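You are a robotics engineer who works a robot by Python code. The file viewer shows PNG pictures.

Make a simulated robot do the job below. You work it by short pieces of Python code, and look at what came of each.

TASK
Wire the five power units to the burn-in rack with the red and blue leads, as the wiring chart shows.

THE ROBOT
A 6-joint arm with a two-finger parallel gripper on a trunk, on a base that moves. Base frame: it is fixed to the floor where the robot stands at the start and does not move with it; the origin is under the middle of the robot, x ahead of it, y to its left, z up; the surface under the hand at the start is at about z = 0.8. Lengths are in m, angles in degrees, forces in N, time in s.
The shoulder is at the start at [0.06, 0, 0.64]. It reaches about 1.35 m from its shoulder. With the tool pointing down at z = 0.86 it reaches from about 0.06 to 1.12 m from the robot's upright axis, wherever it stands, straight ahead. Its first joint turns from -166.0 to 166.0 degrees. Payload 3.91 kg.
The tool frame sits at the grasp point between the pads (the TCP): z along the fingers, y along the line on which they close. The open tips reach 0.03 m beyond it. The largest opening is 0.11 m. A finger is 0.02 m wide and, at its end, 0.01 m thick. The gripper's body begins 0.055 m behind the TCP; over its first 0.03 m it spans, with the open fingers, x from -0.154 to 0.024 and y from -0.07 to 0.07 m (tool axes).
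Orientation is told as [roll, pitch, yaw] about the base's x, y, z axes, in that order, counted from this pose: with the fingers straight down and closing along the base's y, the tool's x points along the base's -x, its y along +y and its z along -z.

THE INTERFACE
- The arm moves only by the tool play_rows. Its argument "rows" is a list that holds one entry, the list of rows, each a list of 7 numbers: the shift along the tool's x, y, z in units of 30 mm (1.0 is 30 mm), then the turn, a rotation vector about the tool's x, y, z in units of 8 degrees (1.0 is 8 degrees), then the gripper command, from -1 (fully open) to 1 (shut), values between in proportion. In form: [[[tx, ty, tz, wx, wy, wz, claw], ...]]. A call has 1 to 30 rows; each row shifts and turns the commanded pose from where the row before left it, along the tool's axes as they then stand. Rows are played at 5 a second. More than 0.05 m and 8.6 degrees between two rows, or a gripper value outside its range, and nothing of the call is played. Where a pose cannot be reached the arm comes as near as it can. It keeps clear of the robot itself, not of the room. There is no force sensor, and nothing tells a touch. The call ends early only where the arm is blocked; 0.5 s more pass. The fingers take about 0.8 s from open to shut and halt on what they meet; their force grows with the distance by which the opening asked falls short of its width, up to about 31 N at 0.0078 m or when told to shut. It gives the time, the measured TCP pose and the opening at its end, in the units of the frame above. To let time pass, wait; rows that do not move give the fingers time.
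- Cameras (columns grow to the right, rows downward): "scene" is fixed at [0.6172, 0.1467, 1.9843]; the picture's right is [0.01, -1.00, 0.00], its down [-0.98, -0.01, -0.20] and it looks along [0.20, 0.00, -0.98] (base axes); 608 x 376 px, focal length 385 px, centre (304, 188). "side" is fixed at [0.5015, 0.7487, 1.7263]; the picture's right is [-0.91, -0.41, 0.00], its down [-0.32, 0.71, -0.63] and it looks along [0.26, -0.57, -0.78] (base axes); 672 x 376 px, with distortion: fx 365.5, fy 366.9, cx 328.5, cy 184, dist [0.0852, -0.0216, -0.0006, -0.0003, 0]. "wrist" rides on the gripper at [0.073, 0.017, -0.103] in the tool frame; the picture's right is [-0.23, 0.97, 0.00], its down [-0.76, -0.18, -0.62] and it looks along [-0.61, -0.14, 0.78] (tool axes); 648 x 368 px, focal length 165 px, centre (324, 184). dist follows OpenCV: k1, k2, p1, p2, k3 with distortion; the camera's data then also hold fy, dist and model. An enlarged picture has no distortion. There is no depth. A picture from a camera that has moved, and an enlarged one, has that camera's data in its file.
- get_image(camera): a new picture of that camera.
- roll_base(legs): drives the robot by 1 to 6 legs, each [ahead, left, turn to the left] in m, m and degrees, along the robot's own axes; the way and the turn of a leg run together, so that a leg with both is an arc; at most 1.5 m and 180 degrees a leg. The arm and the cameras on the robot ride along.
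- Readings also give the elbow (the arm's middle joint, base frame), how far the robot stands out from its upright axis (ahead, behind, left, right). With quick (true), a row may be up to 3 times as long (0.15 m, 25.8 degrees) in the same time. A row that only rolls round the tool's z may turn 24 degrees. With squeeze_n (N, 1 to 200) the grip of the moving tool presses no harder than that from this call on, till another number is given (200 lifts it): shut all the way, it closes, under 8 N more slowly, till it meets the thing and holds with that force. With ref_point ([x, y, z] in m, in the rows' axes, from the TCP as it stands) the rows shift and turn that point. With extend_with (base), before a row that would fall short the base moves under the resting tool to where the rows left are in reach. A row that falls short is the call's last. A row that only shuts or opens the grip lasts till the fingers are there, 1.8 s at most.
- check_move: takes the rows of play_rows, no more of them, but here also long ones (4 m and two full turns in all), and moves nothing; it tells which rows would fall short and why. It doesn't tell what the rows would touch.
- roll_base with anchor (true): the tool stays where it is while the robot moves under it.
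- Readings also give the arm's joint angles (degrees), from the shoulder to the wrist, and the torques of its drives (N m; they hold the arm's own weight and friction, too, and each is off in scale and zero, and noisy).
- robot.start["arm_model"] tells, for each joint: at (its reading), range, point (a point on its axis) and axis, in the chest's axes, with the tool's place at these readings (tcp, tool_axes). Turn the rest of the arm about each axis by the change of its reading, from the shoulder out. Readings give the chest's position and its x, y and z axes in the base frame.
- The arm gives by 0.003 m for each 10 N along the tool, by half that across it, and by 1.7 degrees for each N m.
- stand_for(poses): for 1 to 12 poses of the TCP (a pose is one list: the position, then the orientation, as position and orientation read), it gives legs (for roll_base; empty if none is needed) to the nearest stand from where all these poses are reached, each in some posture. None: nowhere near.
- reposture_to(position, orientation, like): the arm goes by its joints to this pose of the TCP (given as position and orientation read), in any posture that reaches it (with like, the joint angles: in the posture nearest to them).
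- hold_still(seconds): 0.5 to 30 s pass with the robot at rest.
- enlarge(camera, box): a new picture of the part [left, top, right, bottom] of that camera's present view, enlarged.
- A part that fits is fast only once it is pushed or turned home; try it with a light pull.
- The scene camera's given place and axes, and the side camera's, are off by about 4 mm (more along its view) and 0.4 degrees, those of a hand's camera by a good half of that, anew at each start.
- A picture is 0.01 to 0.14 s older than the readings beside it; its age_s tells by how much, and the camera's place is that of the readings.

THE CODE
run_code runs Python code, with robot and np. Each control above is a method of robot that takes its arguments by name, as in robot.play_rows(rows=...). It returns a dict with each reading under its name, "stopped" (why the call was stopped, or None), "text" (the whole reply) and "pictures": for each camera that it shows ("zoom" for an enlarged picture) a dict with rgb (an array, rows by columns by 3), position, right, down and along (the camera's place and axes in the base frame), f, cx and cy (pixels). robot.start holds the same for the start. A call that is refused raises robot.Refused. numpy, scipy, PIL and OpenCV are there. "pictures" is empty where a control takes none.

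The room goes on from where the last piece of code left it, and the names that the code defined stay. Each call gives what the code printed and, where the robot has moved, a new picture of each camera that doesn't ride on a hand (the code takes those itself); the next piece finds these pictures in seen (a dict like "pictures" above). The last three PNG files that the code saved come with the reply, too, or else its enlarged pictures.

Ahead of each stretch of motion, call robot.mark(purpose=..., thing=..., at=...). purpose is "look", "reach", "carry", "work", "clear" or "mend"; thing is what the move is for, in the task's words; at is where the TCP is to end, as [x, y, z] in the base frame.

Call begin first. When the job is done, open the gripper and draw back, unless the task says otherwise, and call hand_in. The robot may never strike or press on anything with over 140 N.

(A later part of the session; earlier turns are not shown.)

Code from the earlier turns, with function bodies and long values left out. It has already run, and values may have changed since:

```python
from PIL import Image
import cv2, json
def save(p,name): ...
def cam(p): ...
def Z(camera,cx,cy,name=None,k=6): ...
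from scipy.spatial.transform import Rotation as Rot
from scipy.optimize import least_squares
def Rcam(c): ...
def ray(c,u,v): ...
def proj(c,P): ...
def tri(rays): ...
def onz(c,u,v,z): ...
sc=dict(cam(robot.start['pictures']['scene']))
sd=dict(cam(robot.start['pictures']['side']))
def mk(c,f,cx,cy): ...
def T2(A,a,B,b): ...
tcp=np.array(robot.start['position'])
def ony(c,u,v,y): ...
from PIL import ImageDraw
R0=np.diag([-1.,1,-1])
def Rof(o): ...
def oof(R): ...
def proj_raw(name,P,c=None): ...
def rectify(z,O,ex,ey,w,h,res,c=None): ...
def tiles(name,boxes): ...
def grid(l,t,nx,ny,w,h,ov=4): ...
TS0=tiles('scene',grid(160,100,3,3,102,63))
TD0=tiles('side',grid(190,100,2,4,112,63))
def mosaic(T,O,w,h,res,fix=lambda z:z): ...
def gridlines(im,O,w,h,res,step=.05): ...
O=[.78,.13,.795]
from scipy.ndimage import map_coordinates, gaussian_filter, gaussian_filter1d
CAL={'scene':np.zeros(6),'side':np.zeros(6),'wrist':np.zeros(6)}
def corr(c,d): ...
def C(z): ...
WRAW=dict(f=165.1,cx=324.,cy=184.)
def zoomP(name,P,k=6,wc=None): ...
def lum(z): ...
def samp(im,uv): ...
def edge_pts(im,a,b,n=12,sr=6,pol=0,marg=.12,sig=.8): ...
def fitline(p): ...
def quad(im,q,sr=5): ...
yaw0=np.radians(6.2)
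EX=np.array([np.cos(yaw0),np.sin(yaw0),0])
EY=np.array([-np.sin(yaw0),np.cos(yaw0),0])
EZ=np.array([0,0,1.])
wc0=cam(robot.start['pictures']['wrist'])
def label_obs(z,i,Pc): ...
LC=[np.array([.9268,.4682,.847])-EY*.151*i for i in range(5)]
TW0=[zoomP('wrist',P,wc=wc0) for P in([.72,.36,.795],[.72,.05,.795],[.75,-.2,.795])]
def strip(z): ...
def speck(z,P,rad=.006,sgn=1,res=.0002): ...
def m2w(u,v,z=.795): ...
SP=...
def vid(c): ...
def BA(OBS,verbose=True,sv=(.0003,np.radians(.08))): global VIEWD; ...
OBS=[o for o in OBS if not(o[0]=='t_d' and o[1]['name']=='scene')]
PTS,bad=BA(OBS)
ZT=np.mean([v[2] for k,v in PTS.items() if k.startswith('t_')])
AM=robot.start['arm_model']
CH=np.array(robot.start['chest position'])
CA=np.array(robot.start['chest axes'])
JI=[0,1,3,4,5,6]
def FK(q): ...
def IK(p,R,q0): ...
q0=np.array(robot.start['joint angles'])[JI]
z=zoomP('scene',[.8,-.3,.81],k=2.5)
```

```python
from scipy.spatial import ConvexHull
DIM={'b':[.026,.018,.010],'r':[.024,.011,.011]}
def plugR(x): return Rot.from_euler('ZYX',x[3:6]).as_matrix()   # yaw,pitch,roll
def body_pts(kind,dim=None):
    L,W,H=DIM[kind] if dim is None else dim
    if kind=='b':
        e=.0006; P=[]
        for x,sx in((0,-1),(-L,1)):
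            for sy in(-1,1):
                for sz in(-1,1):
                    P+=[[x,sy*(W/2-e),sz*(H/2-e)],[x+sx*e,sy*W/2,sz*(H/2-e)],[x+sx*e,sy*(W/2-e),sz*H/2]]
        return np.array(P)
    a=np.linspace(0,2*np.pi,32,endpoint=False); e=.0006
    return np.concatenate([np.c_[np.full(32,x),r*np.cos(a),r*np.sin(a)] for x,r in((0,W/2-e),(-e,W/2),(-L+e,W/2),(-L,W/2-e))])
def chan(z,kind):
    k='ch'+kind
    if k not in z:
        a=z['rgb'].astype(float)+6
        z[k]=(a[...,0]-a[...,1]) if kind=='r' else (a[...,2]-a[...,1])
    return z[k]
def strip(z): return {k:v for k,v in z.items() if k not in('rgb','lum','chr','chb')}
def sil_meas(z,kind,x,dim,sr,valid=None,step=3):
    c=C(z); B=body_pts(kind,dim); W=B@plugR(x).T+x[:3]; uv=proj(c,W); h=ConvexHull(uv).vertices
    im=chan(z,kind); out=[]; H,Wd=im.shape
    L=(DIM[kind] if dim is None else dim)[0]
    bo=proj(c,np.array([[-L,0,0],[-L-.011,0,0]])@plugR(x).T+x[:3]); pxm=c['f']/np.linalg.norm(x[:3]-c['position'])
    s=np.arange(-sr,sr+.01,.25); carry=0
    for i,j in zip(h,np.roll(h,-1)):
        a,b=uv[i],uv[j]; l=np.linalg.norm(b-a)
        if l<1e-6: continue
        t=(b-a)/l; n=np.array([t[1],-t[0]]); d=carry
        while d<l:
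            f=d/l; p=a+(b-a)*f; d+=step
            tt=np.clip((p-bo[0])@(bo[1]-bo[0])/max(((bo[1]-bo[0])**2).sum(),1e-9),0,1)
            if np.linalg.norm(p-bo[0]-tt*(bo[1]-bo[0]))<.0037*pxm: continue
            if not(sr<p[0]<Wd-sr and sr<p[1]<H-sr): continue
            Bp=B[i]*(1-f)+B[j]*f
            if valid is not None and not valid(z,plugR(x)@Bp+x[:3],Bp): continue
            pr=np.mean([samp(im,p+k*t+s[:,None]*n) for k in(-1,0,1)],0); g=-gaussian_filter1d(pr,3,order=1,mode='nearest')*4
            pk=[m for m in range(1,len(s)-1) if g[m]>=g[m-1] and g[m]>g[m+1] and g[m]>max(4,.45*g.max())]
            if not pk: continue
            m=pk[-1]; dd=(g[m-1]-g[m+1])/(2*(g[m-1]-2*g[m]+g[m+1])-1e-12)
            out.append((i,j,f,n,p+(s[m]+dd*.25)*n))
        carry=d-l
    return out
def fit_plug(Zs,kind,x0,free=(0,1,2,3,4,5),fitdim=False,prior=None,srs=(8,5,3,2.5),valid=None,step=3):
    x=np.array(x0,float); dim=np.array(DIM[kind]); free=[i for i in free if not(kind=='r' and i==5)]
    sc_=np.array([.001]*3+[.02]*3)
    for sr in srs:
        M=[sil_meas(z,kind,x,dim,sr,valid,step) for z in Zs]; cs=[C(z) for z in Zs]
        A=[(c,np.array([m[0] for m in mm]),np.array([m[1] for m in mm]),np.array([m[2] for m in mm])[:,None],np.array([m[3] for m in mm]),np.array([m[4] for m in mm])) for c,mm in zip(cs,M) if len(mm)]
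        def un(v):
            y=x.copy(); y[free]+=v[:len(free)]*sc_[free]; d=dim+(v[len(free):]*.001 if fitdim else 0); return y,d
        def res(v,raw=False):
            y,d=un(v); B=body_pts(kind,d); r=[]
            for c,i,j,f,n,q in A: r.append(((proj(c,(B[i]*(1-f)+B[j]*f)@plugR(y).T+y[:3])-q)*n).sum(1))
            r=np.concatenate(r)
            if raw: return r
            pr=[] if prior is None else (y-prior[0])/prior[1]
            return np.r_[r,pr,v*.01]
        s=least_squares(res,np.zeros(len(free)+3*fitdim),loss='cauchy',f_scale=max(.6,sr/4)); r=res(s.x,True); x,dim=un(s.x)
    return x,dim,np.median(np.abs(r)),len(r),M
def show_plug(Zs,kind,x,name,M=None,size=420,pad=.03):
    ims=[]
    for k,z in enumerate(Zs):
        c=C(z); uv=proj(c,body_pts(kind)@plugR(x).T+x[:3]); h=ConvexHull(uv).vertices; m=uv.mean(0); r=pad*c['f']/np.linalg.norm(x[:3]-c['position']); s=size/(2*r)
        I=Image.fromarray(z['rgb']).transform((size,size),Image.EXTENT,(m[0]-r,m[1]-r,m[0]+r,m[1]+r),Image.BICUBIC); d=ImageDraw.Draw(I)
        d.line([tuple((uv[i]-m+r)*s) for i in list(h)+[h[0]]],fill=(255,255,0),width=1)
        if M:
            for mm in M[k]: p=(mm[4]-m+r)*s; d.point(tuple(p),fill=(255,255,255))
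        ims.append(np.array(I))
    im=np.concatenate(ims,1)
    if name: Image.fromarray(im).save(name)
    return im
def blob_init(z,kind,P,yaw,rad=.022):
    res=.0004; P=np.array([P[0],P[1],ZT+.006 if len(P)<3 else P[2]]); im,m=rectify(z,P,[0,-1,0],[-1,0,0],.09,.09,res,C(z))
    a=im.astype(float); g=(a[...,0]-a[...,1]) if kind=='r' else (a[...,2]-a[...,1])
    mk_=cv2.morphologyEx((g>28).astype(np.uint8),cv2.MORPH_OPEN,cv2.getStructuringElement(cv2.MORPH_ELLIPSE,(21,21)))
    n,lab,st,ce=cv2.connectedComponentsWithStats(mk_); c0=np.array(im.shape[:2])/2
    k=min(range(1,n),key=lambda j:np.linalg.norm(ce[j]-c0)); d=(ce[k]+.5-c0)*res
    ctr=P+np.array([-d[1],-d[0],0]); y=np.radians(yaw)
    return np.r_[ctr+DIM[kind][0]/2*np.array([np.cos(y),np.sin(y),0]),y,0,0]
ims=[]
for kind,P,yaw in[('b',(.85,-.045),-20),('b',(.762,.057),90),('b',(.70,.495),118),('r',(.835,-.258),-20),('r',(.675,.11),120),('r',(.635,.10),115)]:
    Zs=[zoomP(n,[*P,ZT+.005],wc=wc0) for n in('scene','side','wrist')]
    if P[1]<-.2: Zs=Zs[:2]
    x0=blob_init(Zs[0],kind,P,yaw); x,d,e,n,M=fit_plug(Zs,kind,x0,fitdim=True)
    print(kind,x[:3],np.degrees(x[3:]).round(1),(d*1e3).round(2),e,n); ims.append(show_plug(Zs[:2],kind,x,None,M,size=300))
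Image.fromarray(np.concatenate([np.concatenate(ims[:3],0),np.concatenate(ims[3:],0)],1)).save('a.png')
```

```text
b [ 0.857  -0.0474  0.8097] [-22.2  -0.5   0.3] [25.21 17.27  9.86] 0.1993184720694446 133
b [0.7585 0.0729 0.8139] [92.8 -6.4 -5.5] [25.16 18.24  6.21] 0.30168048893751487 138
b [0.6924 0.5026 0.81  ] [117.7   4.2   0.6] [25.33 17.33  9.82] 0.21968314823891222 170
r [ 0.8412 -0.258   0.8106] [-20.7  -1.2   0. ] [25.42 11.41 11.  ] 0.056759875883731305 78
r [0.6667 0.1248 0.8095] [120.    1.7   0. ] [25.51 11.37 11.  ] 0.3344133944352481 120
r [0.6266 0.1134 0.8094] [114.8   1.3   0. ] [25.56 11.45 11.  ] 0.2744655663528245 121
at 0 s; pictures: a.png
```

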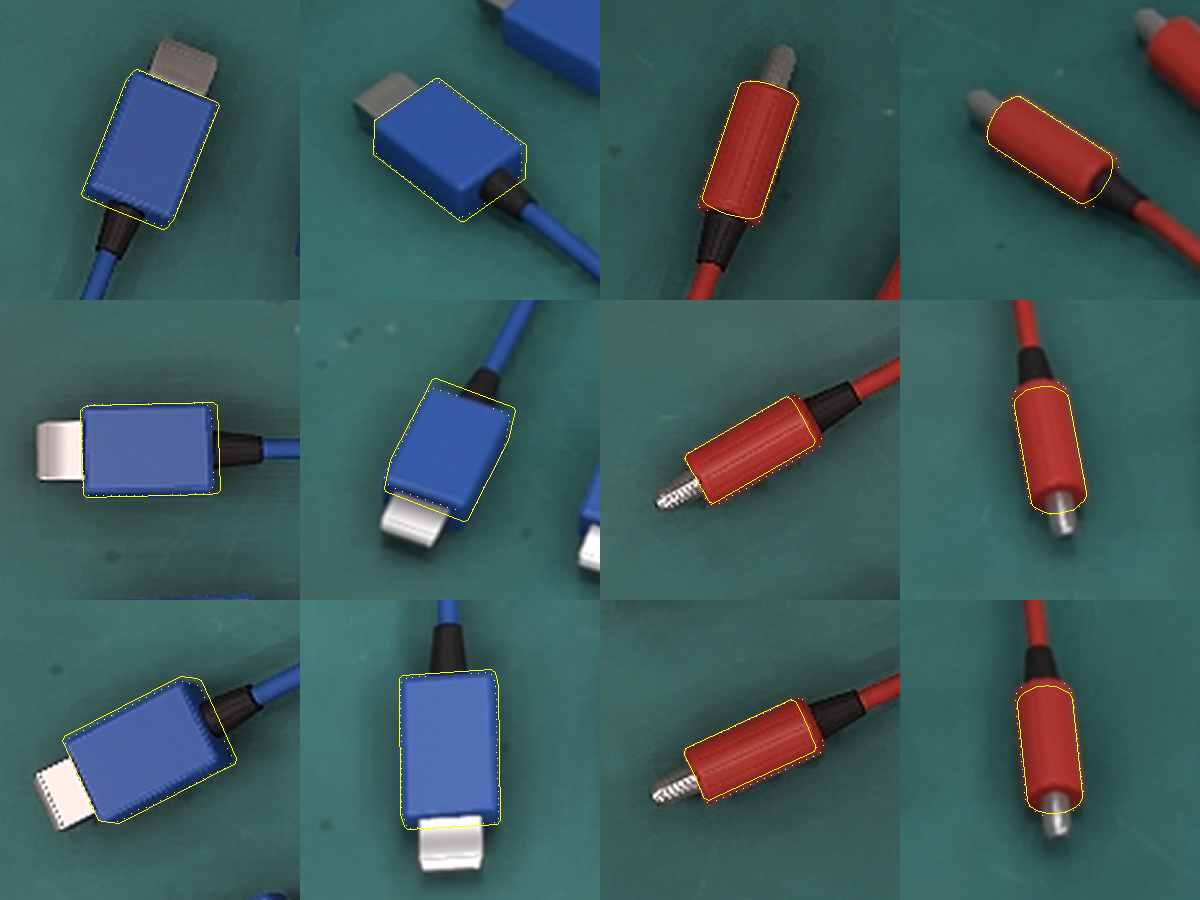

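```python
DIM={'b':[.0253,.0173,.0098],'r':[.0255,.0114,.0114]}
Rs=Rof(robot.start['orientation'])
zl=zoomP('wrist',tcp+Rs@[0,.055,.018],wc=wc0); zr=zoomP('wrist',tcp+Rs@[0,-.055,.018],wc=wc0)
def draw(z,polys,name,up=2,c=None):
    I=Image.fromarray(z['rgb']).resize((z['rgb'].shape[1]*up,z['rgb'].shape[0]*up),Image.BICUBIC); d=ImageDraw.Draw(I); c=c or C(z)
    for P in polys:
        uv=proj(c,np.array(P))*up
        if uv.ndim==1: d.line([uv[0]-6,uv[1],uv[0]+6,uv[1]],fill=(255,255,0)); d.line([uv[0],uv[1]-6,uv[0],uv[1]+6],fill=(255,255,0))
        else: d.line([tuple(p) for p in uv],fill=(255,255,0))
    if name: I.save(name)
    return I
for z,s,n in((zl,1,'a.png'),(zr,-1,'b.png')):
    draw(z,[tcp+np.array([[.01,s*.055,-.02],[.01,s*.055,.03],[-.01,s*.055,.03],[-.01,s*.055,-.02]])@Rs.T,tcp+np.array([[.01,s*.055,.03],[.01,s*.065,.03],[.01,s*.065,0]])@Rs.T],n)
z=zoomP('side',tcp+Rs@[0,.03,-.01]); draw(z,[tcp+np.array([[.01,s*.055,-.02],[.01,s*.055,.03],[-.01,s*.055,.03],[-.01,s*.055,-.02]])@Rs.T for s in(1,-1)],'c.png')
print(Rs.T@(wc0['position']-tcp), Rcam(wc0)@Rs)
```

```text
[ 0.0742  0.0178 -0.103 ] [[-0.2295  0.9733  0.0005]
 [-0.7599 -0.1788 -0.6249]
 [-0.6082 -0.1438  0.7807]]
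at 0 s; pictures: a.png, b.png, c.png
```

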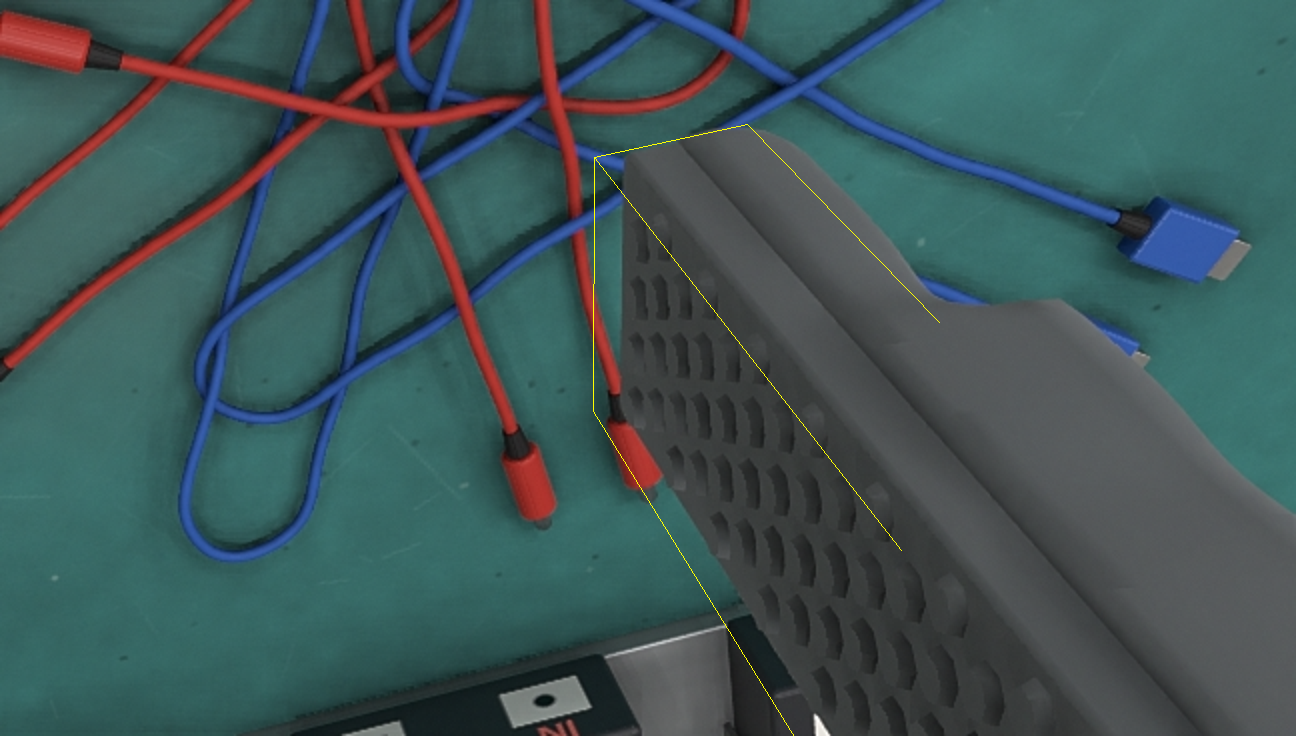

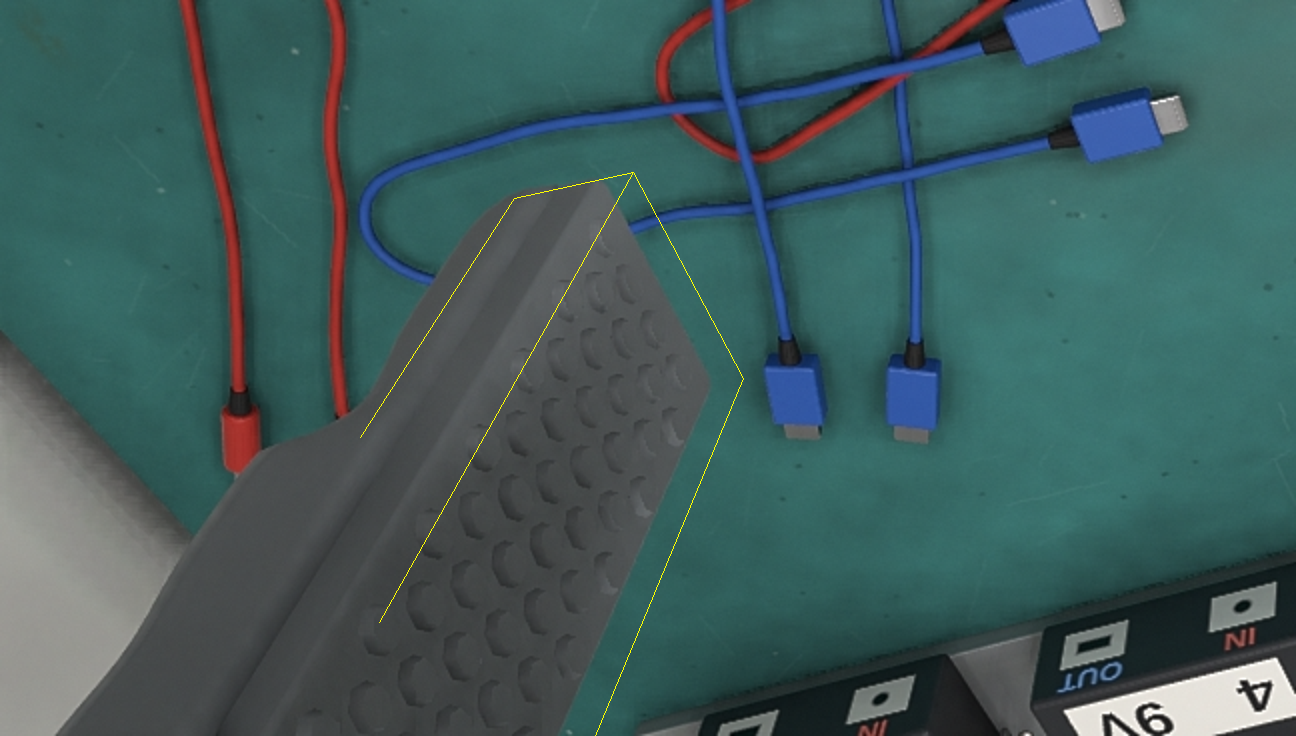

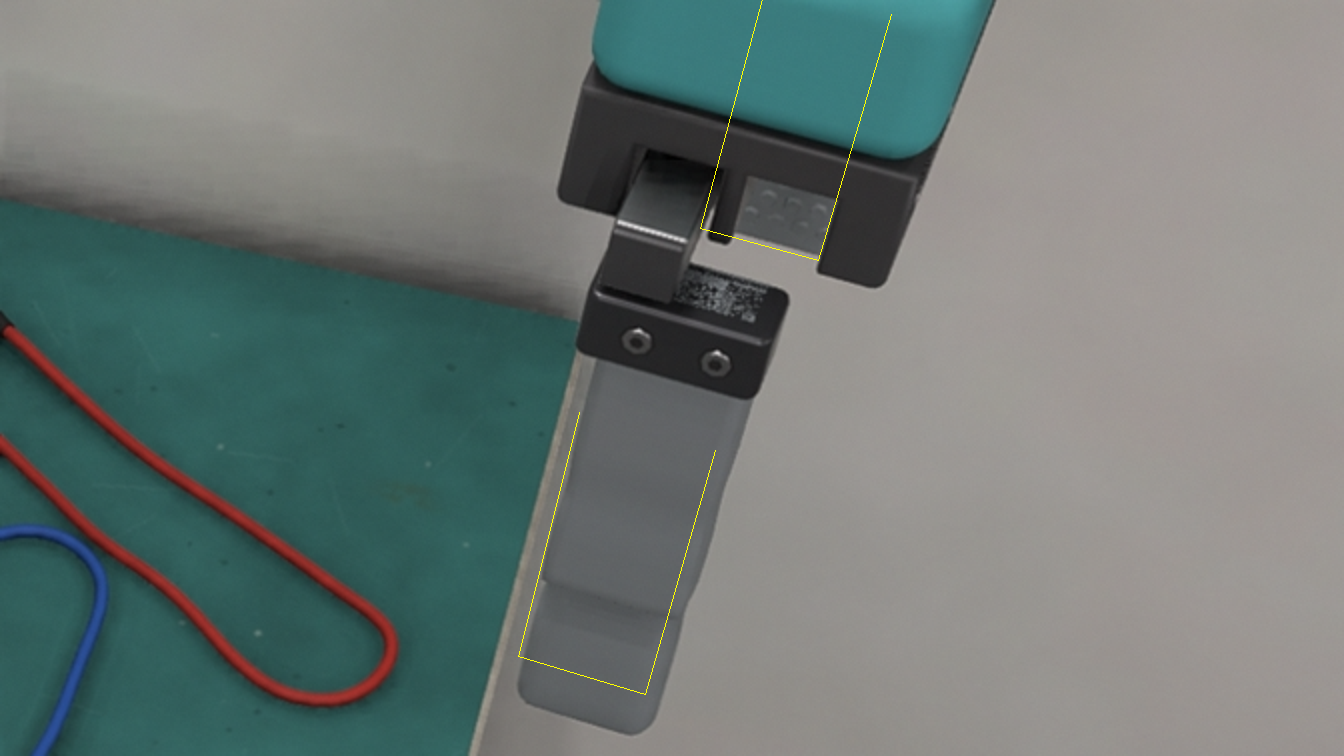

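```python
from scipy.spatial.transform import Slerp
ZT=.8048
ST={'p':np.array(robot.start['position']),'R':Rof(robot.start['orientation']),'g':-1.,'q':q0.copy(),'r':robot.start}
def claw(w): return float(np.clip(1-2*w/.11,-1,1))
def upd(r):
    ST.update(p=np.array(r['position']),R=Rof(r['orientation']),q=np.array(r['joint angles'])[JI],r=r)
    print('t',r['time'],'pos',r['position'],'ori',r['orientation'],'open',r['opening'],'q',ST['q'].round(0),'stopped',r['stopped'])
def rows_of(poses,grips):
    p,R=ST['p'],ST['R']; rows=[]
    for (P,Q),g in zip(poses,grips):
        rows.append([float(v) for v in np.r_[R.T@(P-p)/.03,np.degrees(Rot.from_matrix(R.T@Q).as_rotvec())/8,g]]); p,R=P,Q
    return rows
# a pose is kept as [x,y,z of the grip point G, yaw, tilt, roll] ; G lies between the fingertips
GT=np.array([.0066,0,.0266])
def poseR(w): return (Rot.from_euler('z',w[3],degrees=True)*Rot.from_euler('x',w[5],degrees=True)*Rot.from_euler('y',-w[4],degrees=True)).as_matrix()@R0
def pose(w): R=poseR(w); return np.array(w[:3])-R@GT,R
def cur(near=None):
    y,r,p=Rot.from_matrix(ST['R']@R0).as_euler('ZXY',degrees=True)
    ref=ST.get('yaw',0.) if near is None else near; y=(y-ref+180)%360-180+ref
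    return np.r_[ST['p']+ST['R']@GT,y,-p,r]
def plan(wps,v=.04,w=8.,blend=.025,acc=.4,vend=None):
    W=np.array([cur()]+[np.array(x,float) for x in wps]); k=v/w
    d=np.diff(W,axis=0); L=np.maximum(np.linalg.norm(d[:,:3],axis=1),np.linalg.norm(d[:,3:],axis=1)*k)+1e-9
    s=np.r_[0,np.cumsum(L)]; ss=np.linspace(0,s[-1],400); X=np.array([np.interp(ss,s,W[:,j]) for j in range(6)]).T
    n=int(min(blend/(s[-1]/399),120))
    if n>1 and len(W)>2:
        Xp=np.r_[2*X[0]-X[n:0:-1],X,2*X[-1]-X[-2:-n-2:-1]]; ker=np.hanning(2*n+1); ker/=ker.sum()
        X=np.array([np.convolve(Xp[:,j],ker,'valid') for j in range(6)]).T
    PS=[pose(x) for x in X]
    dl=np.array([max(np.linalg.norm(PS[i+1][0]-PS[i][0]),np.degrees(Rot.from_matrix(PS[i][1].T@PS[i+1][1]).magnitude())*k) for i in range(399)]); s=np.r_[0,np.cumsum(dl)]
    N=max(1,int(s[-1]/v))
    while True:
        i=np.arange(N); sp=np.minimum(1,np.minimum((i+1)*acc,(N-i)*(vend or acc)))
        if sp.sum()*v>=s[-1]: break
        N+=1
    t=np.cumsum(sp)/sp.sum()*s[-1]
    return np.array([np.interp(t,s,X[:,j]) for j in range(6)]).T
def play(Ws,grips=None,dry=False,**kw):
    if grips is None: grips=ST['g']
    if np.isscalar(grips): grips=[grips]*len(Ws)
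    rows=rows_of([pose(x) for x in Ws],grips)
    if dry:
        q=ST['q'].copy(); Q=[]
        for x in Ws: q,e=IK(*pose(x),q); Q.append(q)
        Q=np.array(Q); print(len(rows),'rows; qmin',Q.min(0).round(0),'qmax',Q.max(0).round(0),'max step',np.abs(np.diff(np.r_[[ST['q']],Q],axis=0)).max(0).round(0))
        if len(rows)<=30: print(robot.check_move(rows=[rows])['text'][:300])
        return
    for i in range(0,len(rows),30):
        r=robot.play_rows(rows=[rows[i:i+30]],**kw); ST['g']=grips[min(i+29,len(rows)-1)]; ST['yaw']=Ws[min(i+29,len(rows)-1)][3]; upd(r)
        if r['stopped']: print(r['text']); break
    e=cur()-Ws[-1]; print('  err mm',(e[:3]*1e3).round(1),'deg',e[3:].round(2))
    return r
def wpic(name=None):
    z=robot.get_image(camera='wrist')['pictures']['wrist']; z['name']='wrist'; ST['wc']=cam(z)
    if name: Image.fromarray(z['rgb']).resize((1296,736),Image.BICUBIC).save(name)
    return z
def WZ(P,k=6,name=None):
    z=zoomP('wrist',P,k,wc=ST['wc'])
    if name: Image.fromarray(z['rgb']).resize((1296,736),Image.BICUBIC).save(name)
    return z
def find(kind,P,yaw,cams=('scene','side'),flat=False):
    P3=[P[0],P[1],ZT+.005 if len(P)<3 else P[2]]
    Zs=[zoomP(n,P3,wc=ST.get('wc')) for n in cams]
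    x0=blob_init(Zs[0],kind,P3,yaw)
    pr=(np.r_[x0[:2],ZT+DIM[kind][2]/2,x0[3],0,0],np.array([1,1,.0001 if flat else .002,10,.002 if flat else .05,.002 if flat else .05]))
    x,d,e,n,M=fit_plug(Zs,kind,x0,prior=pr)
    print(kind,x[:3],np.degrees(x[3:]).round(1),'res',round(e,2),n); return x,Zs,M
def graspW(kind,x,back=.017,tilt=45.,clear=.001):
    y=x[3]; f=np.array([np.cos(y),np.sin(y),0]); G=x[:3]-back*f; G[2]=ZT+clear+.0048
    return np.r_[G,np.degrees(y),tilt,0]
xB,Zs,M=find('b',(.84,-.085),-12)
Wg=graspW('b',xB); Wh=Wg+[0,0,.045,0,0,0]
Wm=Wh+(cur()-Wh)*.33; Wm[3:]=Wh[3:]+(cur()[3:]-Wh[3:])*.2
Ws=plan([Wm]); play(Ws,dry=True)
robot.mark(purpose='reach',thing='blue lead plug for unit 5 OUT',at=[float(v) for v in pose(Wg)[0]])
r=play(Ws,claw(.032)); print(r['text'])
wpic('a.png')
```

```text
b [ 0.8468 -0.0862  0.8094] [-15.3   0.8  -0.3] res 0.13 97
11 rows; qmin [-21.  -6.  72. -13.  45.  18.] qmax [ -4.  -2. 105.  -1. 109.  23.] max step [2. 1. 4. 2. 7. 1.]
every row is in reach
t 3.4 pos [0.7224, 0.0084, 1.0121] ori [-0.1, -35.9, -12.1] open 0.0317 q [ -4.  -5. 105. -13.  45.  22.] stopped None
  err mm [-1.9 -2.2  2.1] deg [ 0.03 -0.1  -0.06]
time: 3.4
position: [0.7224, 0.0084, 1.0121]
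orientation: [-0.1, -35.9, -12.1]
opening: 0.0317
joint angles: [-3.6, -4.8, 0.0, 105.3, -12.9, 45.3, 22.1]
joint torques: [0.58, -21.45, 0.06, -21.78, -0.28, -0.76, 0.02]
elbow: [0.0557, -0.0006, 1.2352]
joints allow a turn about the tool's z of: [150.0, -190.0]
robot x, y, heading: [-0.0026, -0.0019, 0.1]
stands out: [0.816, 0.305, 0.305, 0.305]
chest position: [0.0613, -0.0002, 0.6395]
chest axes: [[1.0, 0.0, -0.0027], [0.0, 1.0, -0.0001], [0.0027, 0.0001, 1.0]]
at 3 s; pictures: scene, side, a.png
```

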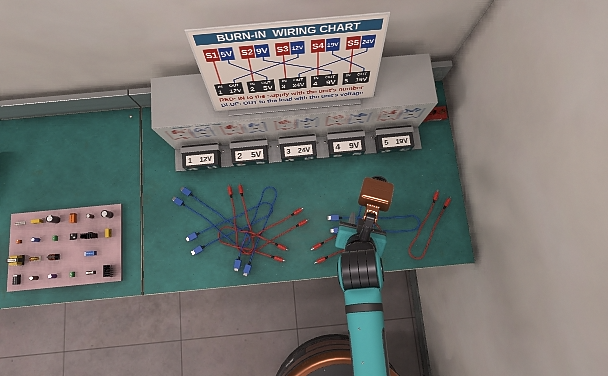

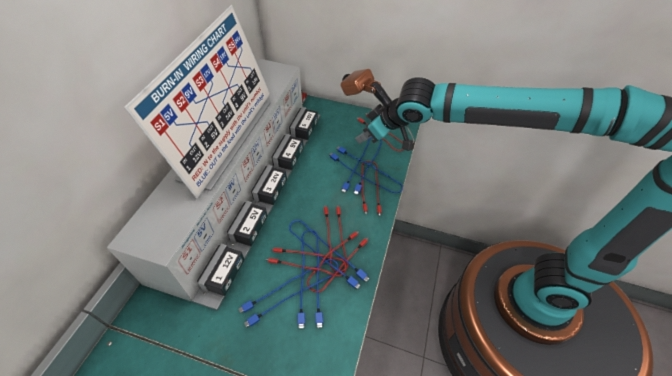

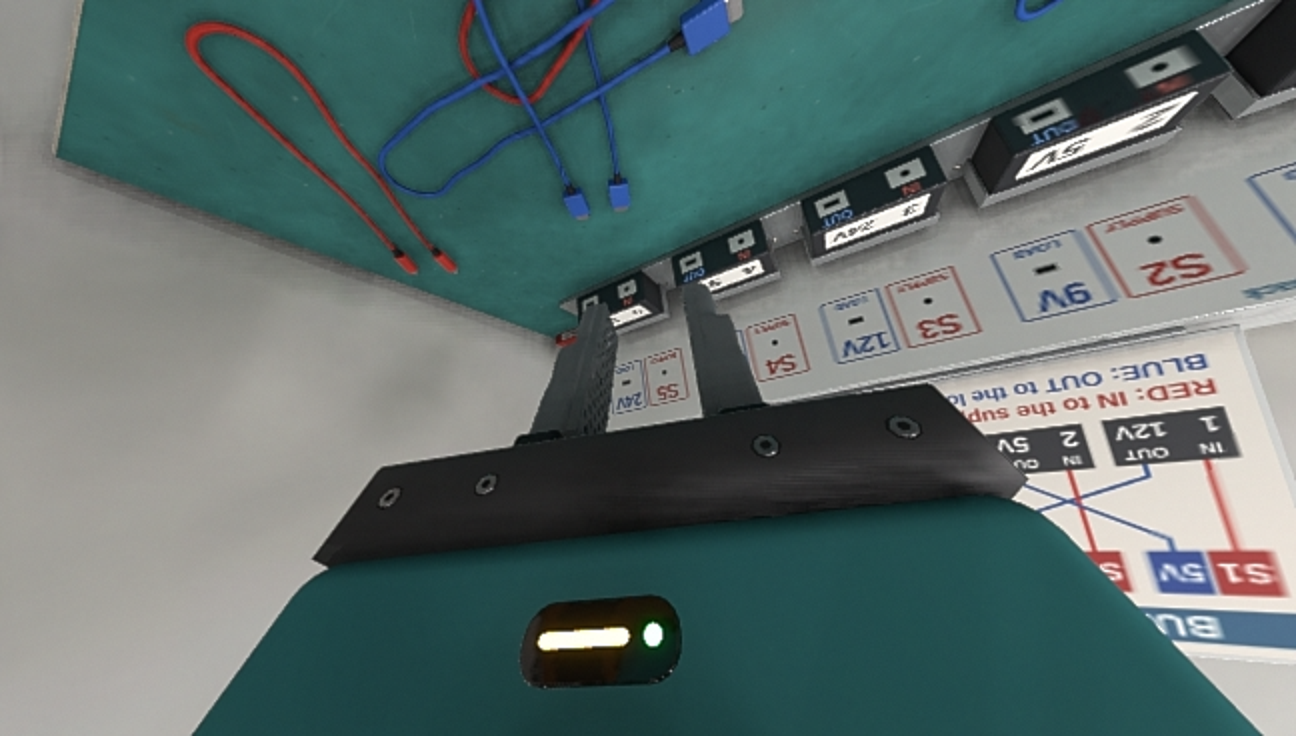

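```python
print(ST['R'].T@(ST['wc']['position']-ST['p']), Rcam(ST['wc'])@ST['R'])
LOG=[(robot.start['position'],robot.start['orientation'],wc0,robot.start['joint angles']),(ST['r']['position'],ST['r']['orientation'],ST['wc'],ST['r']['joint angles'])]
L=np.array([np.mean([PTS[f'lab{i}_{j}'] for j in range(4)],0) for i in range(5)]); d=L[0]-L[4]; yaw0=np.arctan2(-d[0],d[1]); print(np.degrees(yaw0),np.linalg.norm(d)/4,L[2])
EX=np.array([np.cos(yaw0),np.sin(yaw0),0]);EY=np.array([-np.sin(yaw0),np.cos(yaw0),0])
SO={}
for i in range(5):
    b=L[i].copy(); b[2]=0
    SO[f'IN{i+1}']=b-.0235*EX+.030*EY+.834*EZ; SO[f'OUT{i+1}']=b-.0235*EX-.030*EY+.834*EZ
    SO[f'S{i+1}']=b+.0515*EX+.032*EY+.9355*EZ; SO[f'L{i+1}']=b+.0515*EX-.032*EY+.9355*EZ
def face(z,P,w=.04,h=.03,res=.0001): return rectify(z,P,-EY,-EZ,w,h,res,C(z))
ims=[]
for k in('IN3','OUT3','S3','L3'):
    ims.append(np.concatenate([face(zoomP(n,SO[k],wc=ST['wc']),SO[k])[0] for n in('wrist','scene','side')],1))
Image.fromarray(np.concatenate(ims,0)).save('a.png')
z=WZ([.8,-.12,ZT],3); z2=WZ([.8,.05,ZT],3); gridlines(mosaic([z,z2],[.82,-.08,ZT],.5,.36,.0004,C),[.82,-.08,ZT],.5,.36,.0004).save('b.png')
```

```text
[ 0.074   0.0186 -0.1038] [[-0.2261  0.9741 -0.002 ]
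 [-0.762  -0.1782 -0.6226]
 [-0.6068 -0.1393  0.7826]]
5.958666148326806 0.1496104539942214 [0.9575 0.1729 0.8606]
at 3 s; pictures: a.png, b.png
```

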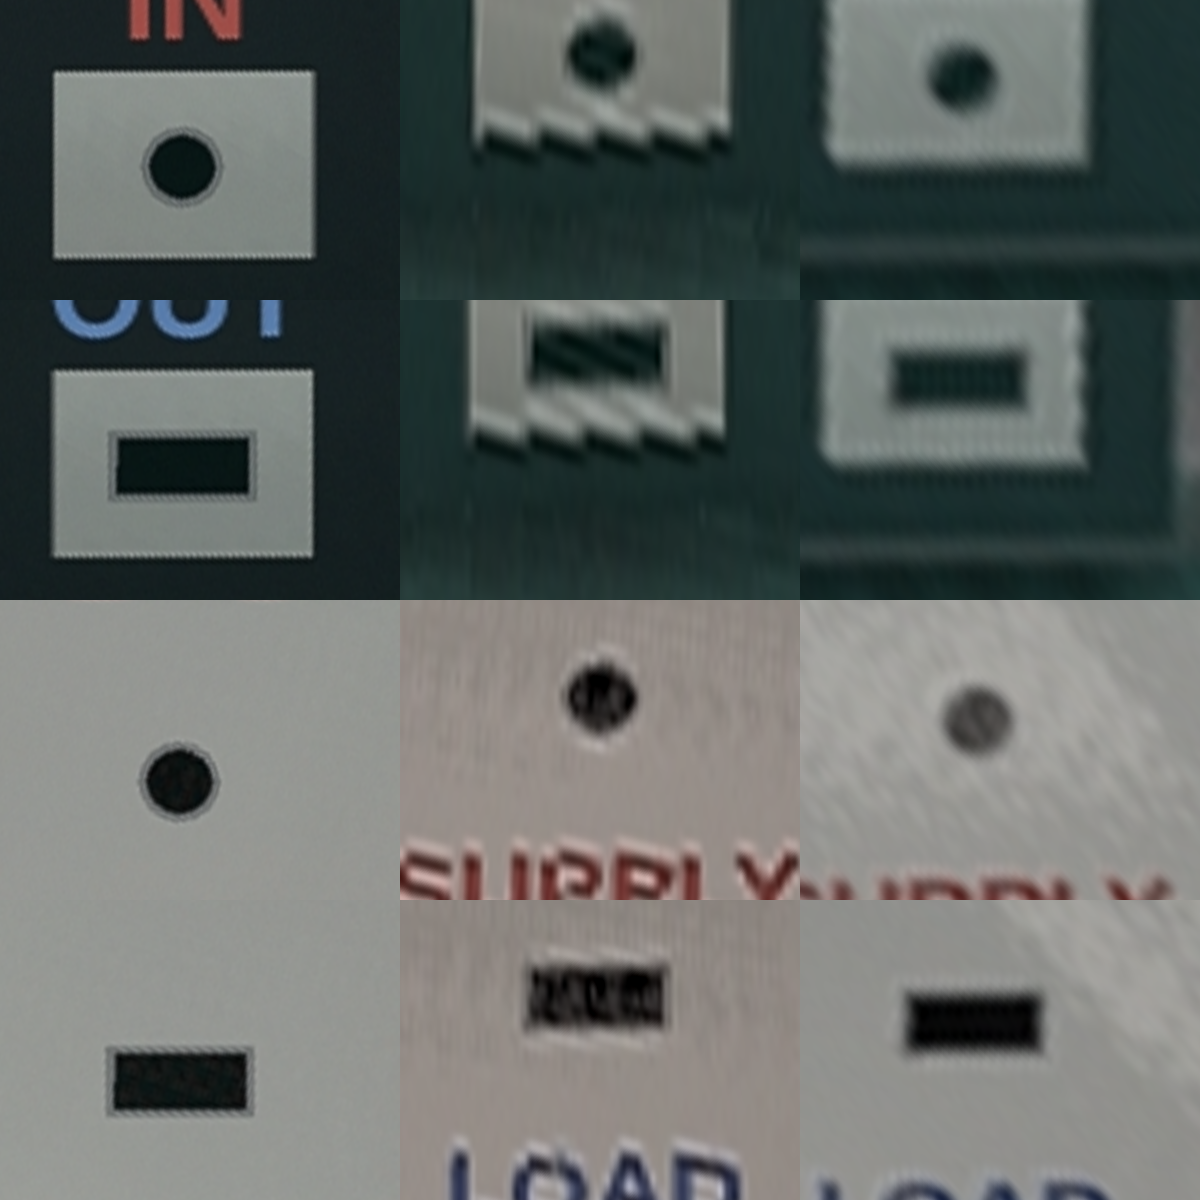

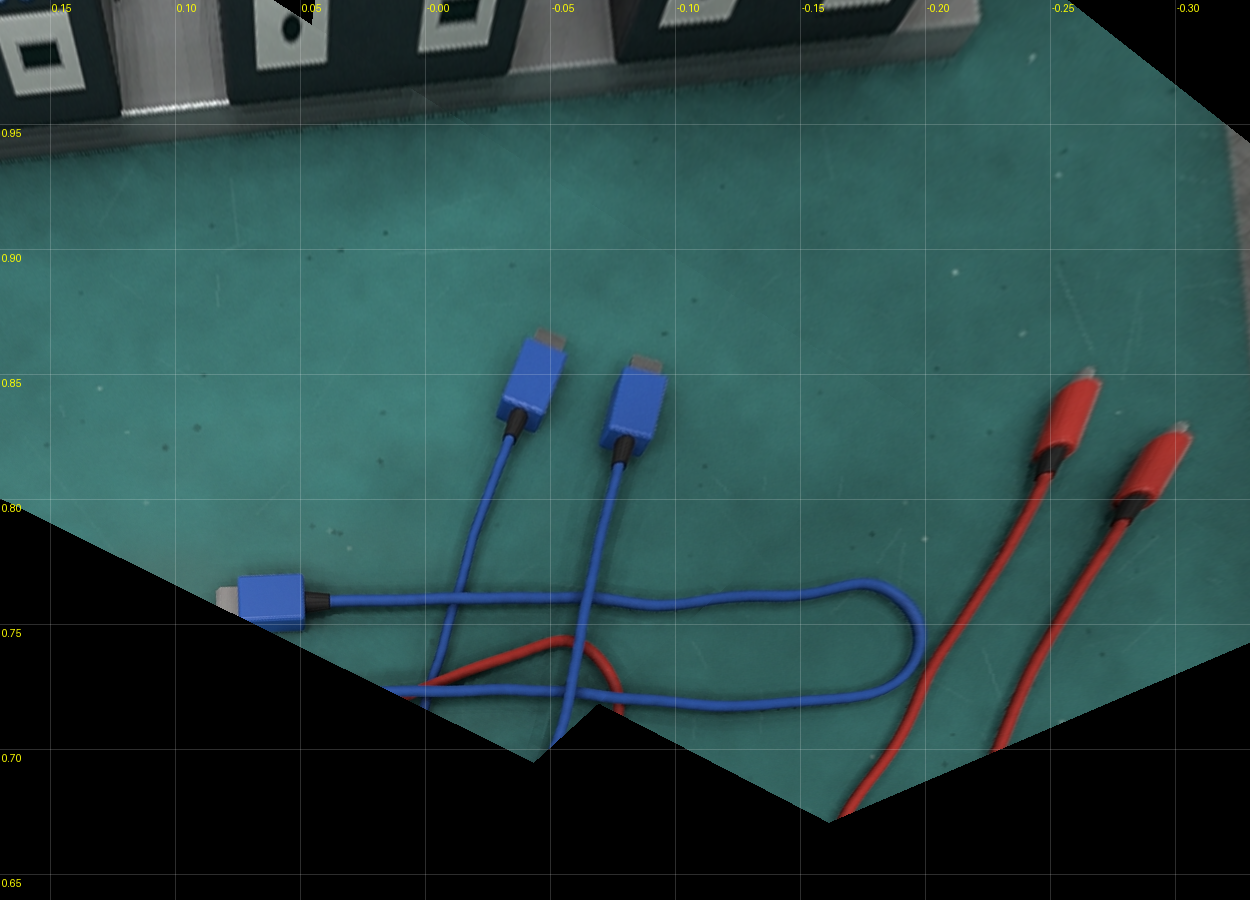

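```python
def isred(k): return k[0] in 'IS'
def sock_det(z,k,P=None,w=.04,h=.04,rad=.013):
    P=SO[k] if P is None else P; res=.0001; im,m=face(z,P,w,h,res); g=gaussian_filter(im.astype(float).mean(2),1.5)
    A0=np.pi*33**2 if isred(k) else 133*58
    bg=np.percentile(g[m],85) if m.any() else 0; best=None
    for fr in(.5,.65,.8):
        n,lab,st,ce=cv2.connectedComponentsWithStats(((g<bg*fr)|~m).astype(np.uint8))
        for j in range(1,n):
            x,y,ww,hh,a=st[j]
            if not(.75*A0<a<1.45*A0) or x<12 or y<12 or x+ww>g.shape[1]-12 or y+hh>g.shape[0]-12: continue
            if abs(ww-(68 if isred(k) else 135))>14 or abs(hh-(68 if isred(k) else 60))>14: continue
            d=(ce[j]+.5-np.array([w,h])/res/2)*res
            if np.linalg.norm(d)>rad: continue
            mk_=(lab==j).astype(np.uint8); big=cv2.dilate(mk_,np.ones((25,25),np.uint8))>0; ring=big&~(cv2.dilate(mk_,np.ones((19,19),np.uint8))>0)
            hi=np.median(g[ring]); lo=np.median(g[mk_>0])
            if np.percentile(g[ring],3)<lo+.6*(hi-lo) or not m[big].all(): continue
            wt=np.clip(((hi-g)/(hi-lo)-.3)/.4,0,1)*big; yy,xx=np.mgrid[:g.shape[0],:g.shape[1]]
            d=(np.array([(wt*xx).sum(),(wt*yy).sum()])/wt.sum()+.5-np.array([w,h])/res/2)*res
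            Q=P-EY*d[0]-EZ*d[1]; return proj(C(z),Q),Q,(ww,hh)
    return None
def inview(name,P,m=12):
    if name!='wrist': return True
    c=corr(ST['wc'],CAL['wrist']); c.update(WRAW); u,v=proj(c,np.array(P))
    return (P-c['position'])@c['along']>.05 and m<u<648-m and m<v<368-m
def add_socks(name,keys=None,sig=.3,rad=.013):
    got=[]
    for k in keys or SO:
        if not inview(name,SO[k]): continue
        if name=='wrist':
            d=SO[k]-ST['wc']['position']
            if abs(d@EX)/np.linalg.norm(d)<.3: continue
        z=zoomP(name,SO[k],wc=ST['wc']); s=sock_det(z,k,rad=rad)
        if s is not None: OBS.append((k,strip(z),s[0],sig)); got.append((k,*((np.array([EY,EZ])@(s[1]-SO[k]))*1e3).round(1).tolist()))
    return got
for n in('wrist','scene','side'): print(n,add_socks(n,sig=.25 if n=='wrist' else .4))
def m2(u,v): return np.array([.82+.18-v*.0004,-.08+.25-u*.0004,ZT])
SPK={'b':(m2(955,272),1),'i':(m2(1032,58),1),'j':(m2(924,539),1),'k':(m2(99,388),1),'l':(m2(1058,175),1),'m':(m2(1022,334),1),'n':(m2(197,427),-1),'o':(m2(380,461),-1),'p':(m2(385,233),-1),'q':(m2(664,334),-1),'a':(PTS['t_a'],1),'d':(PTS['t_d'],1)}
def add_specks(name,keys=None,thr=5,rad=.0025):
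    got=[]
    for k in keys or SPK:
        P,sg=SPK[k]
        if not inview(name,P): continue
        z=zoomP(name,P,wc=ST['wc']); s=speck(z,P,rad=rad,sgn=sg)
        if s is None or s[1]<thr: continue
        if any(o[0]=='t_'+k and vid(o[1])==vid(z) for o in OBS): continue
        OBS.append(('t_'+k,strip(z),s[0],.5)); got.append((k,s[1].round(0).item(),*((s[2]-P)[:2]*1e3).round(1).tolist()))
    return got
for n in('wrist','scene','side'): print(n,add_specks(n,rad=.003))
PTS,bad=BA(OBS,sv=(.0005,np.radians(.15))); print(bad)
def absorb():
    global ZT
    for k in SO:
        if k in PTS: SO[k]=PTS[k].copy()
    for k in SPK:
        if 't_'+k in PTS: SPK[k]=(PTS['t_'+k].copy(),SPK[k][1])
    ZT=np.median([v[2] for k,v in PTS.items() if k.startswith('t_')]); print('ZT',ZT)
absorb()
for k,v in SO.items(): print(k,v,np.array([EX,EY,EZ])@v)
for v,d in VIEWD.items(): print((d[:3]*1e3).round(2),np.degrees(d[3:]).round(3))
Image.new('RGB',(8,8)).save('a.png')
```

```text
wrist [('IN2', 2.6, -2.0), ('OUT2', 2.4, -1.9), ('S2', 2.9, -3.3), ('L2', 2.6, -3.2), ('IN3', 1.8, -1.7), ('OUT3', 1.7, -1.6), ('S3', 2.0, -3.2), ('L3', 2.0, -3.2), ('IN4', 1.5, -1.5), ('OUT4', 1.6, -1.3), ('S4', 1.7, -3.1), ('IN5', 1.8, -1.2), ('S5', 1.8, -3.1), ('L5', 2.1, -3.1)]
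scene [('IN1', -2.3, 9.5), ('OUT1', -1.8, 9.5), ('S1', -1.8, 5.3), ('L1', -1.2, 5.2), ('IN2', -1.2, 9.2), ('OUT2', -0.7, 9.2), ('S2', -0.8, 5.0), ('L2', -0.4, 5.1), ('IN3', -0.2, 9.4), ('OUT3', 0.3, 9.5), ('S3', -0.1, 5.2), ('L3', 0.3, 5.3), ('IN4', 0.7, 9.3), ('OUT4', 1.3, 9.3), ('S4', 0.7, 5.2), ('L4', 0.9, 5.1), ('IN5', 1.8, 9.5), ('OUT5', 2.3, 9.5), ('S5', 1.4, 5.3), ('L5', 1.8, 5.2)]
side [('IN1', 1.7, 7.4), ('OUT1', 2.3, 7.4), ('S1', 0.9, 2.8), ('L1', 1.4, 2.7), ('IN2', 2.6, 7.1), ('OUT2', 3.1, 6.9), ('S2', 1.5, 2.7), ('L2', 1.9, 2.7), ('IN3', 3.7, 7.1), ('OUT3', 4.1, 7.0), ('S3', 2.2, 2.8), ('L3', 2.6, 2.7), ('IN4', 4.3, 6.5), ('OUT4', 4.9, 7.0), ('S4', 2.8, 2.8), ('L4', 3.1, 2.5), ('IN5', 5.5, 7.1), ('OUT5', 5.4, 6.6), ('S5', 2.9, 2.4), ('L5', 3.2, 2.4)]
wrist [('b', 25.0, -0.1, -0.1), ('i', 26.0, -0.3, 0.0), ('j', 18.0, -0.0, -0.3), ('k', 13.0, -0.2, -0.3), ('l', 13.0, -0.1, -0.3), ('m', 17.0, 0.1, -0.3), ('n', 12.0, -0.3, -0.1), ('o', 9.0, -0.3, -0.2), ('p', 10.0, -0.1, -0.2), ('q', 10.0, 0.1, -0.2)]
scene [('d', 47.0, -0.5, 3.4)]
side []
scene [-0.76  4.59  2.21] [ 0.193 -0.239  0.284] rms 0.47 sd [1.77 2.   2.03]
side [ 0.18  1.12 -3.72] [ 0.211 -0.317  0.112] rms 0.33 sd [1.93 1.71 2.6 ]
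wrist [0.31 0.13 5.04] [ 0.09  -0.104 -0.052] rms 0.18 sd [1.6  1.54 1.79]
[('t_d', 'side', array([-1.6,  2.4])), ('t_d', 'scene', array([ 4.2, -0.3]))]
ZT 0.801996965026335
IN1 [0.903  0.4992 0.8315] [0.95   0.4027 0.8315]
OUT1 [0.9093 0.4396 0.8313] [0.9501 0.3428 0.8313]
S1 [0.9771 0.509  0.9314] [1.0246 0.4048 0.9314]
L1 [0.9838 0.4454 0.9313] [1.0247 0.3409 0.9313]
IN2 [0.9186 0.3502 0.8313] [0.95   0.253  0.8313]
OUT2 [0.9249 0.2905 0.8313] [0.95   0.193  0.8313]
S2 [0.9927 0.36   0.9314] [1.0247 0.255  0.9314]
L2 [0.9993 0.2963 0.9314] [1.0247 0.191  0.9314]
IN3 [0.9343 0.2012 0.8312] [0.9501 0.1031 0.8312]
OUT3 [0.9405 0.1415 0.8312] [0.9501 0.0431 0.8312]
S3 [1.0083 0.2109 0.9314] [1.0247 0.1051 0.9314]
L3 [1.015  0.1473 0.9313] [1.0248 0.0411 0.9313]
IN4 [0.9498 0.0521 0.8312] [ 0.9501 -0.0468  0.8312]
OUT4 [ 0.9561 -0.0075  0.8313] [ 0.9502 -0.1067  0.8313]
S4 [1.0239 0.0619 0.9313] [ 1.0248 -0.0447  0.9313]
L4 [ 1.0308 -0.0019  0.9307] [ 1.025  -0.1089  0.9307]
IN5 [ 0.9655 -0.0969  0.8313] [ 0.9502 -0.1966  0.8313]
OUT5 [ 0.9716 -0.1566  0.8313] [ 0.9501 -0.2566  0.8313]
S5 [ 1.0394 -0.0871  0.9313] [ 1.0248 -0.1946  0.9313]
L5 [ 1.0461 -0.1507  0.9313] [ 1.0248 -0.2585  0.9313]
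[-0.12 -0.05 -0.07] [ 0.133  0.033 -0.066]
[0.14 0.06 0.21] [-0.064 -0.112  0.027]
at 3 s; pictures: a.png
```

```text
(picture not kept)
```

```python
OBS=[o for o in OBS if not(o[0]=='t_d' and o[1]['name']=='scene')]
PTS,bad=BA(OBS,verbose=False,sv=(.0005,np.radians(.15))); absorb()
for k in SPK:
    if 't_'+k not in PTS:
        o=[o for o in OBS if o[0]=='t_'+k][0]; c=corr(C(o[1]),VIEWD[vid(o[1])]); SPK[k]=(onz(c,*o[2],ZT),SPK[k][1])
for n in('scene','side'): print(n,add_specks(n,rad=.003,thr=4))
# the start view of the wrist camera, kept as enlarged pictures
for k,(P,sg) in SPK.items():
    for z in TW0:
        s=speck(z,P,rad=.003,sgn=sg)
        if s is not None and s[1]>5 and not any(o[0]=='t_'+k and vid(o[1])==vid(z) for o in OBS): OBS.append(('t_'+k,strip(z),s[0],.5)); print(k,s[1].round(0),((s[2]-P)*1e3).round(1),end='; ')
PTS,bad=BA(OBS,sv=(.0005,np.radians(.15))); print(bad); absorb()
for v,d in VIEWD.items(): print((d[:3]*1e3).round(2),np.degrees(d[3:]).round(3))
for k in('IN1','OUT5','S1','L5'): print(k,SO[k],np.array([EX,EY,EZ])@SO[k])
def fingers(w,p=None,R=None):
    p=ST['p'] if p is None else p; R=ST['R'] if R is None else R
    return [p+np.array(a)@R.T for s in(1,-1) for a in([[.01,s*w/2,-.02],[.01,s*w/2,.03],[-.01,s*w/2,.03],[-.01,s*w/2,-.02]],[[.01,s*w/2,.03],[.01,s*(w/2+.01),.03],[.01,s*(w/2+.01),0]])]
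z=WZ(ST['p']+ST['R']@[0,0,.018]); draw(z,fingers(.0317),'a.png'); zf1=z
a=draw(zl,fingers(.11,tcp,Rs),None,1); b=draw(zr,fingers(.11,tcp,Rs),None,1); Image.fromarray(np.concatenate([np.array(a),np.array(b)],1)).save('b.png')
```

```text
ZT 0.8011319526626618
scene [('b', 22.0, 0.3, -0.4), ('i', 24.0, 0.5, -0.5), ('j', 18.0, 0.3, -0.5), ('k', 13.0, 0.4, 0.2), ('l', 13.0, 0.5, -0.6), ('m', 14.0, 0.4, -0.6), ('n', 11.0, 0.4, 0.2), ('o', 9.0, 0.4, 0.1), ('p', 10.0, 0.5, 0.0), ('d', 40.0, -0.9, 3.0)]
side [('i', 23.0, 0.4, -0.4), ('k', 13.0, 0.3, 0.6), ('l', 11.0, 0.5, -0.3), ('m', 14.0, 0.4, -0.3), ('n', 11.0, 0.3, 0.7), ('o', 9.0, 0.2, 0.6), ('p', 10.0, 0.3, 0.3), ('q', 9.0, 0.3, 0.3)]
k 15.0 [ 2.5 -0.7  0. ]; n 13.0 [ 2.5 -0.8  0. ]; o 11.0 [ 2.3 -1.   0. ]; q 11.0 [ 2.3 -1.5  0. ]; scene [-0.79  3.83  1.94] [ 0.14  -0.225  0.26 ] rms 0.19 sd [1.7  1.89 1.97]
side [-0.26  1.12 -4.02] [ 0.192 -0.282  0.051] rms 0.45 sd [1.86 1.64 2.5 ]
wrist [ 0.14 -0.08  5.15] [ 0.131 -0.119 -0.08 ] rms 0.28 sd [1.58 1.52 1.69]
[('t_d', 'side', array([-0.9,  4.4])), ('t_d', 'wrist', array([-0.4, -2.5]))]
ZT 0.8001607954582312
[-0.12 -0.1  -0.05] [ 0.127  0.04  -0.063]
[0.13 0.09 0.2 ] [-0.027 -0.13   0.002]
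IN1 [0.9028 0.4993 0.8304] [0.9498 0.4029 0.8304]
OUT5 [ 0.9718 -0.1571  0.8302] [ 0.9502 -0.2572  0.8302]
S1 [0.9771 0.5091 0.9303] [1.0246 0.405  0.9303]
L5 [ 1.0464 -0.1512  0.9303] [ 1.0251 -0.259   0.9303]
at 3 s; pictures: a.png, b.png
```

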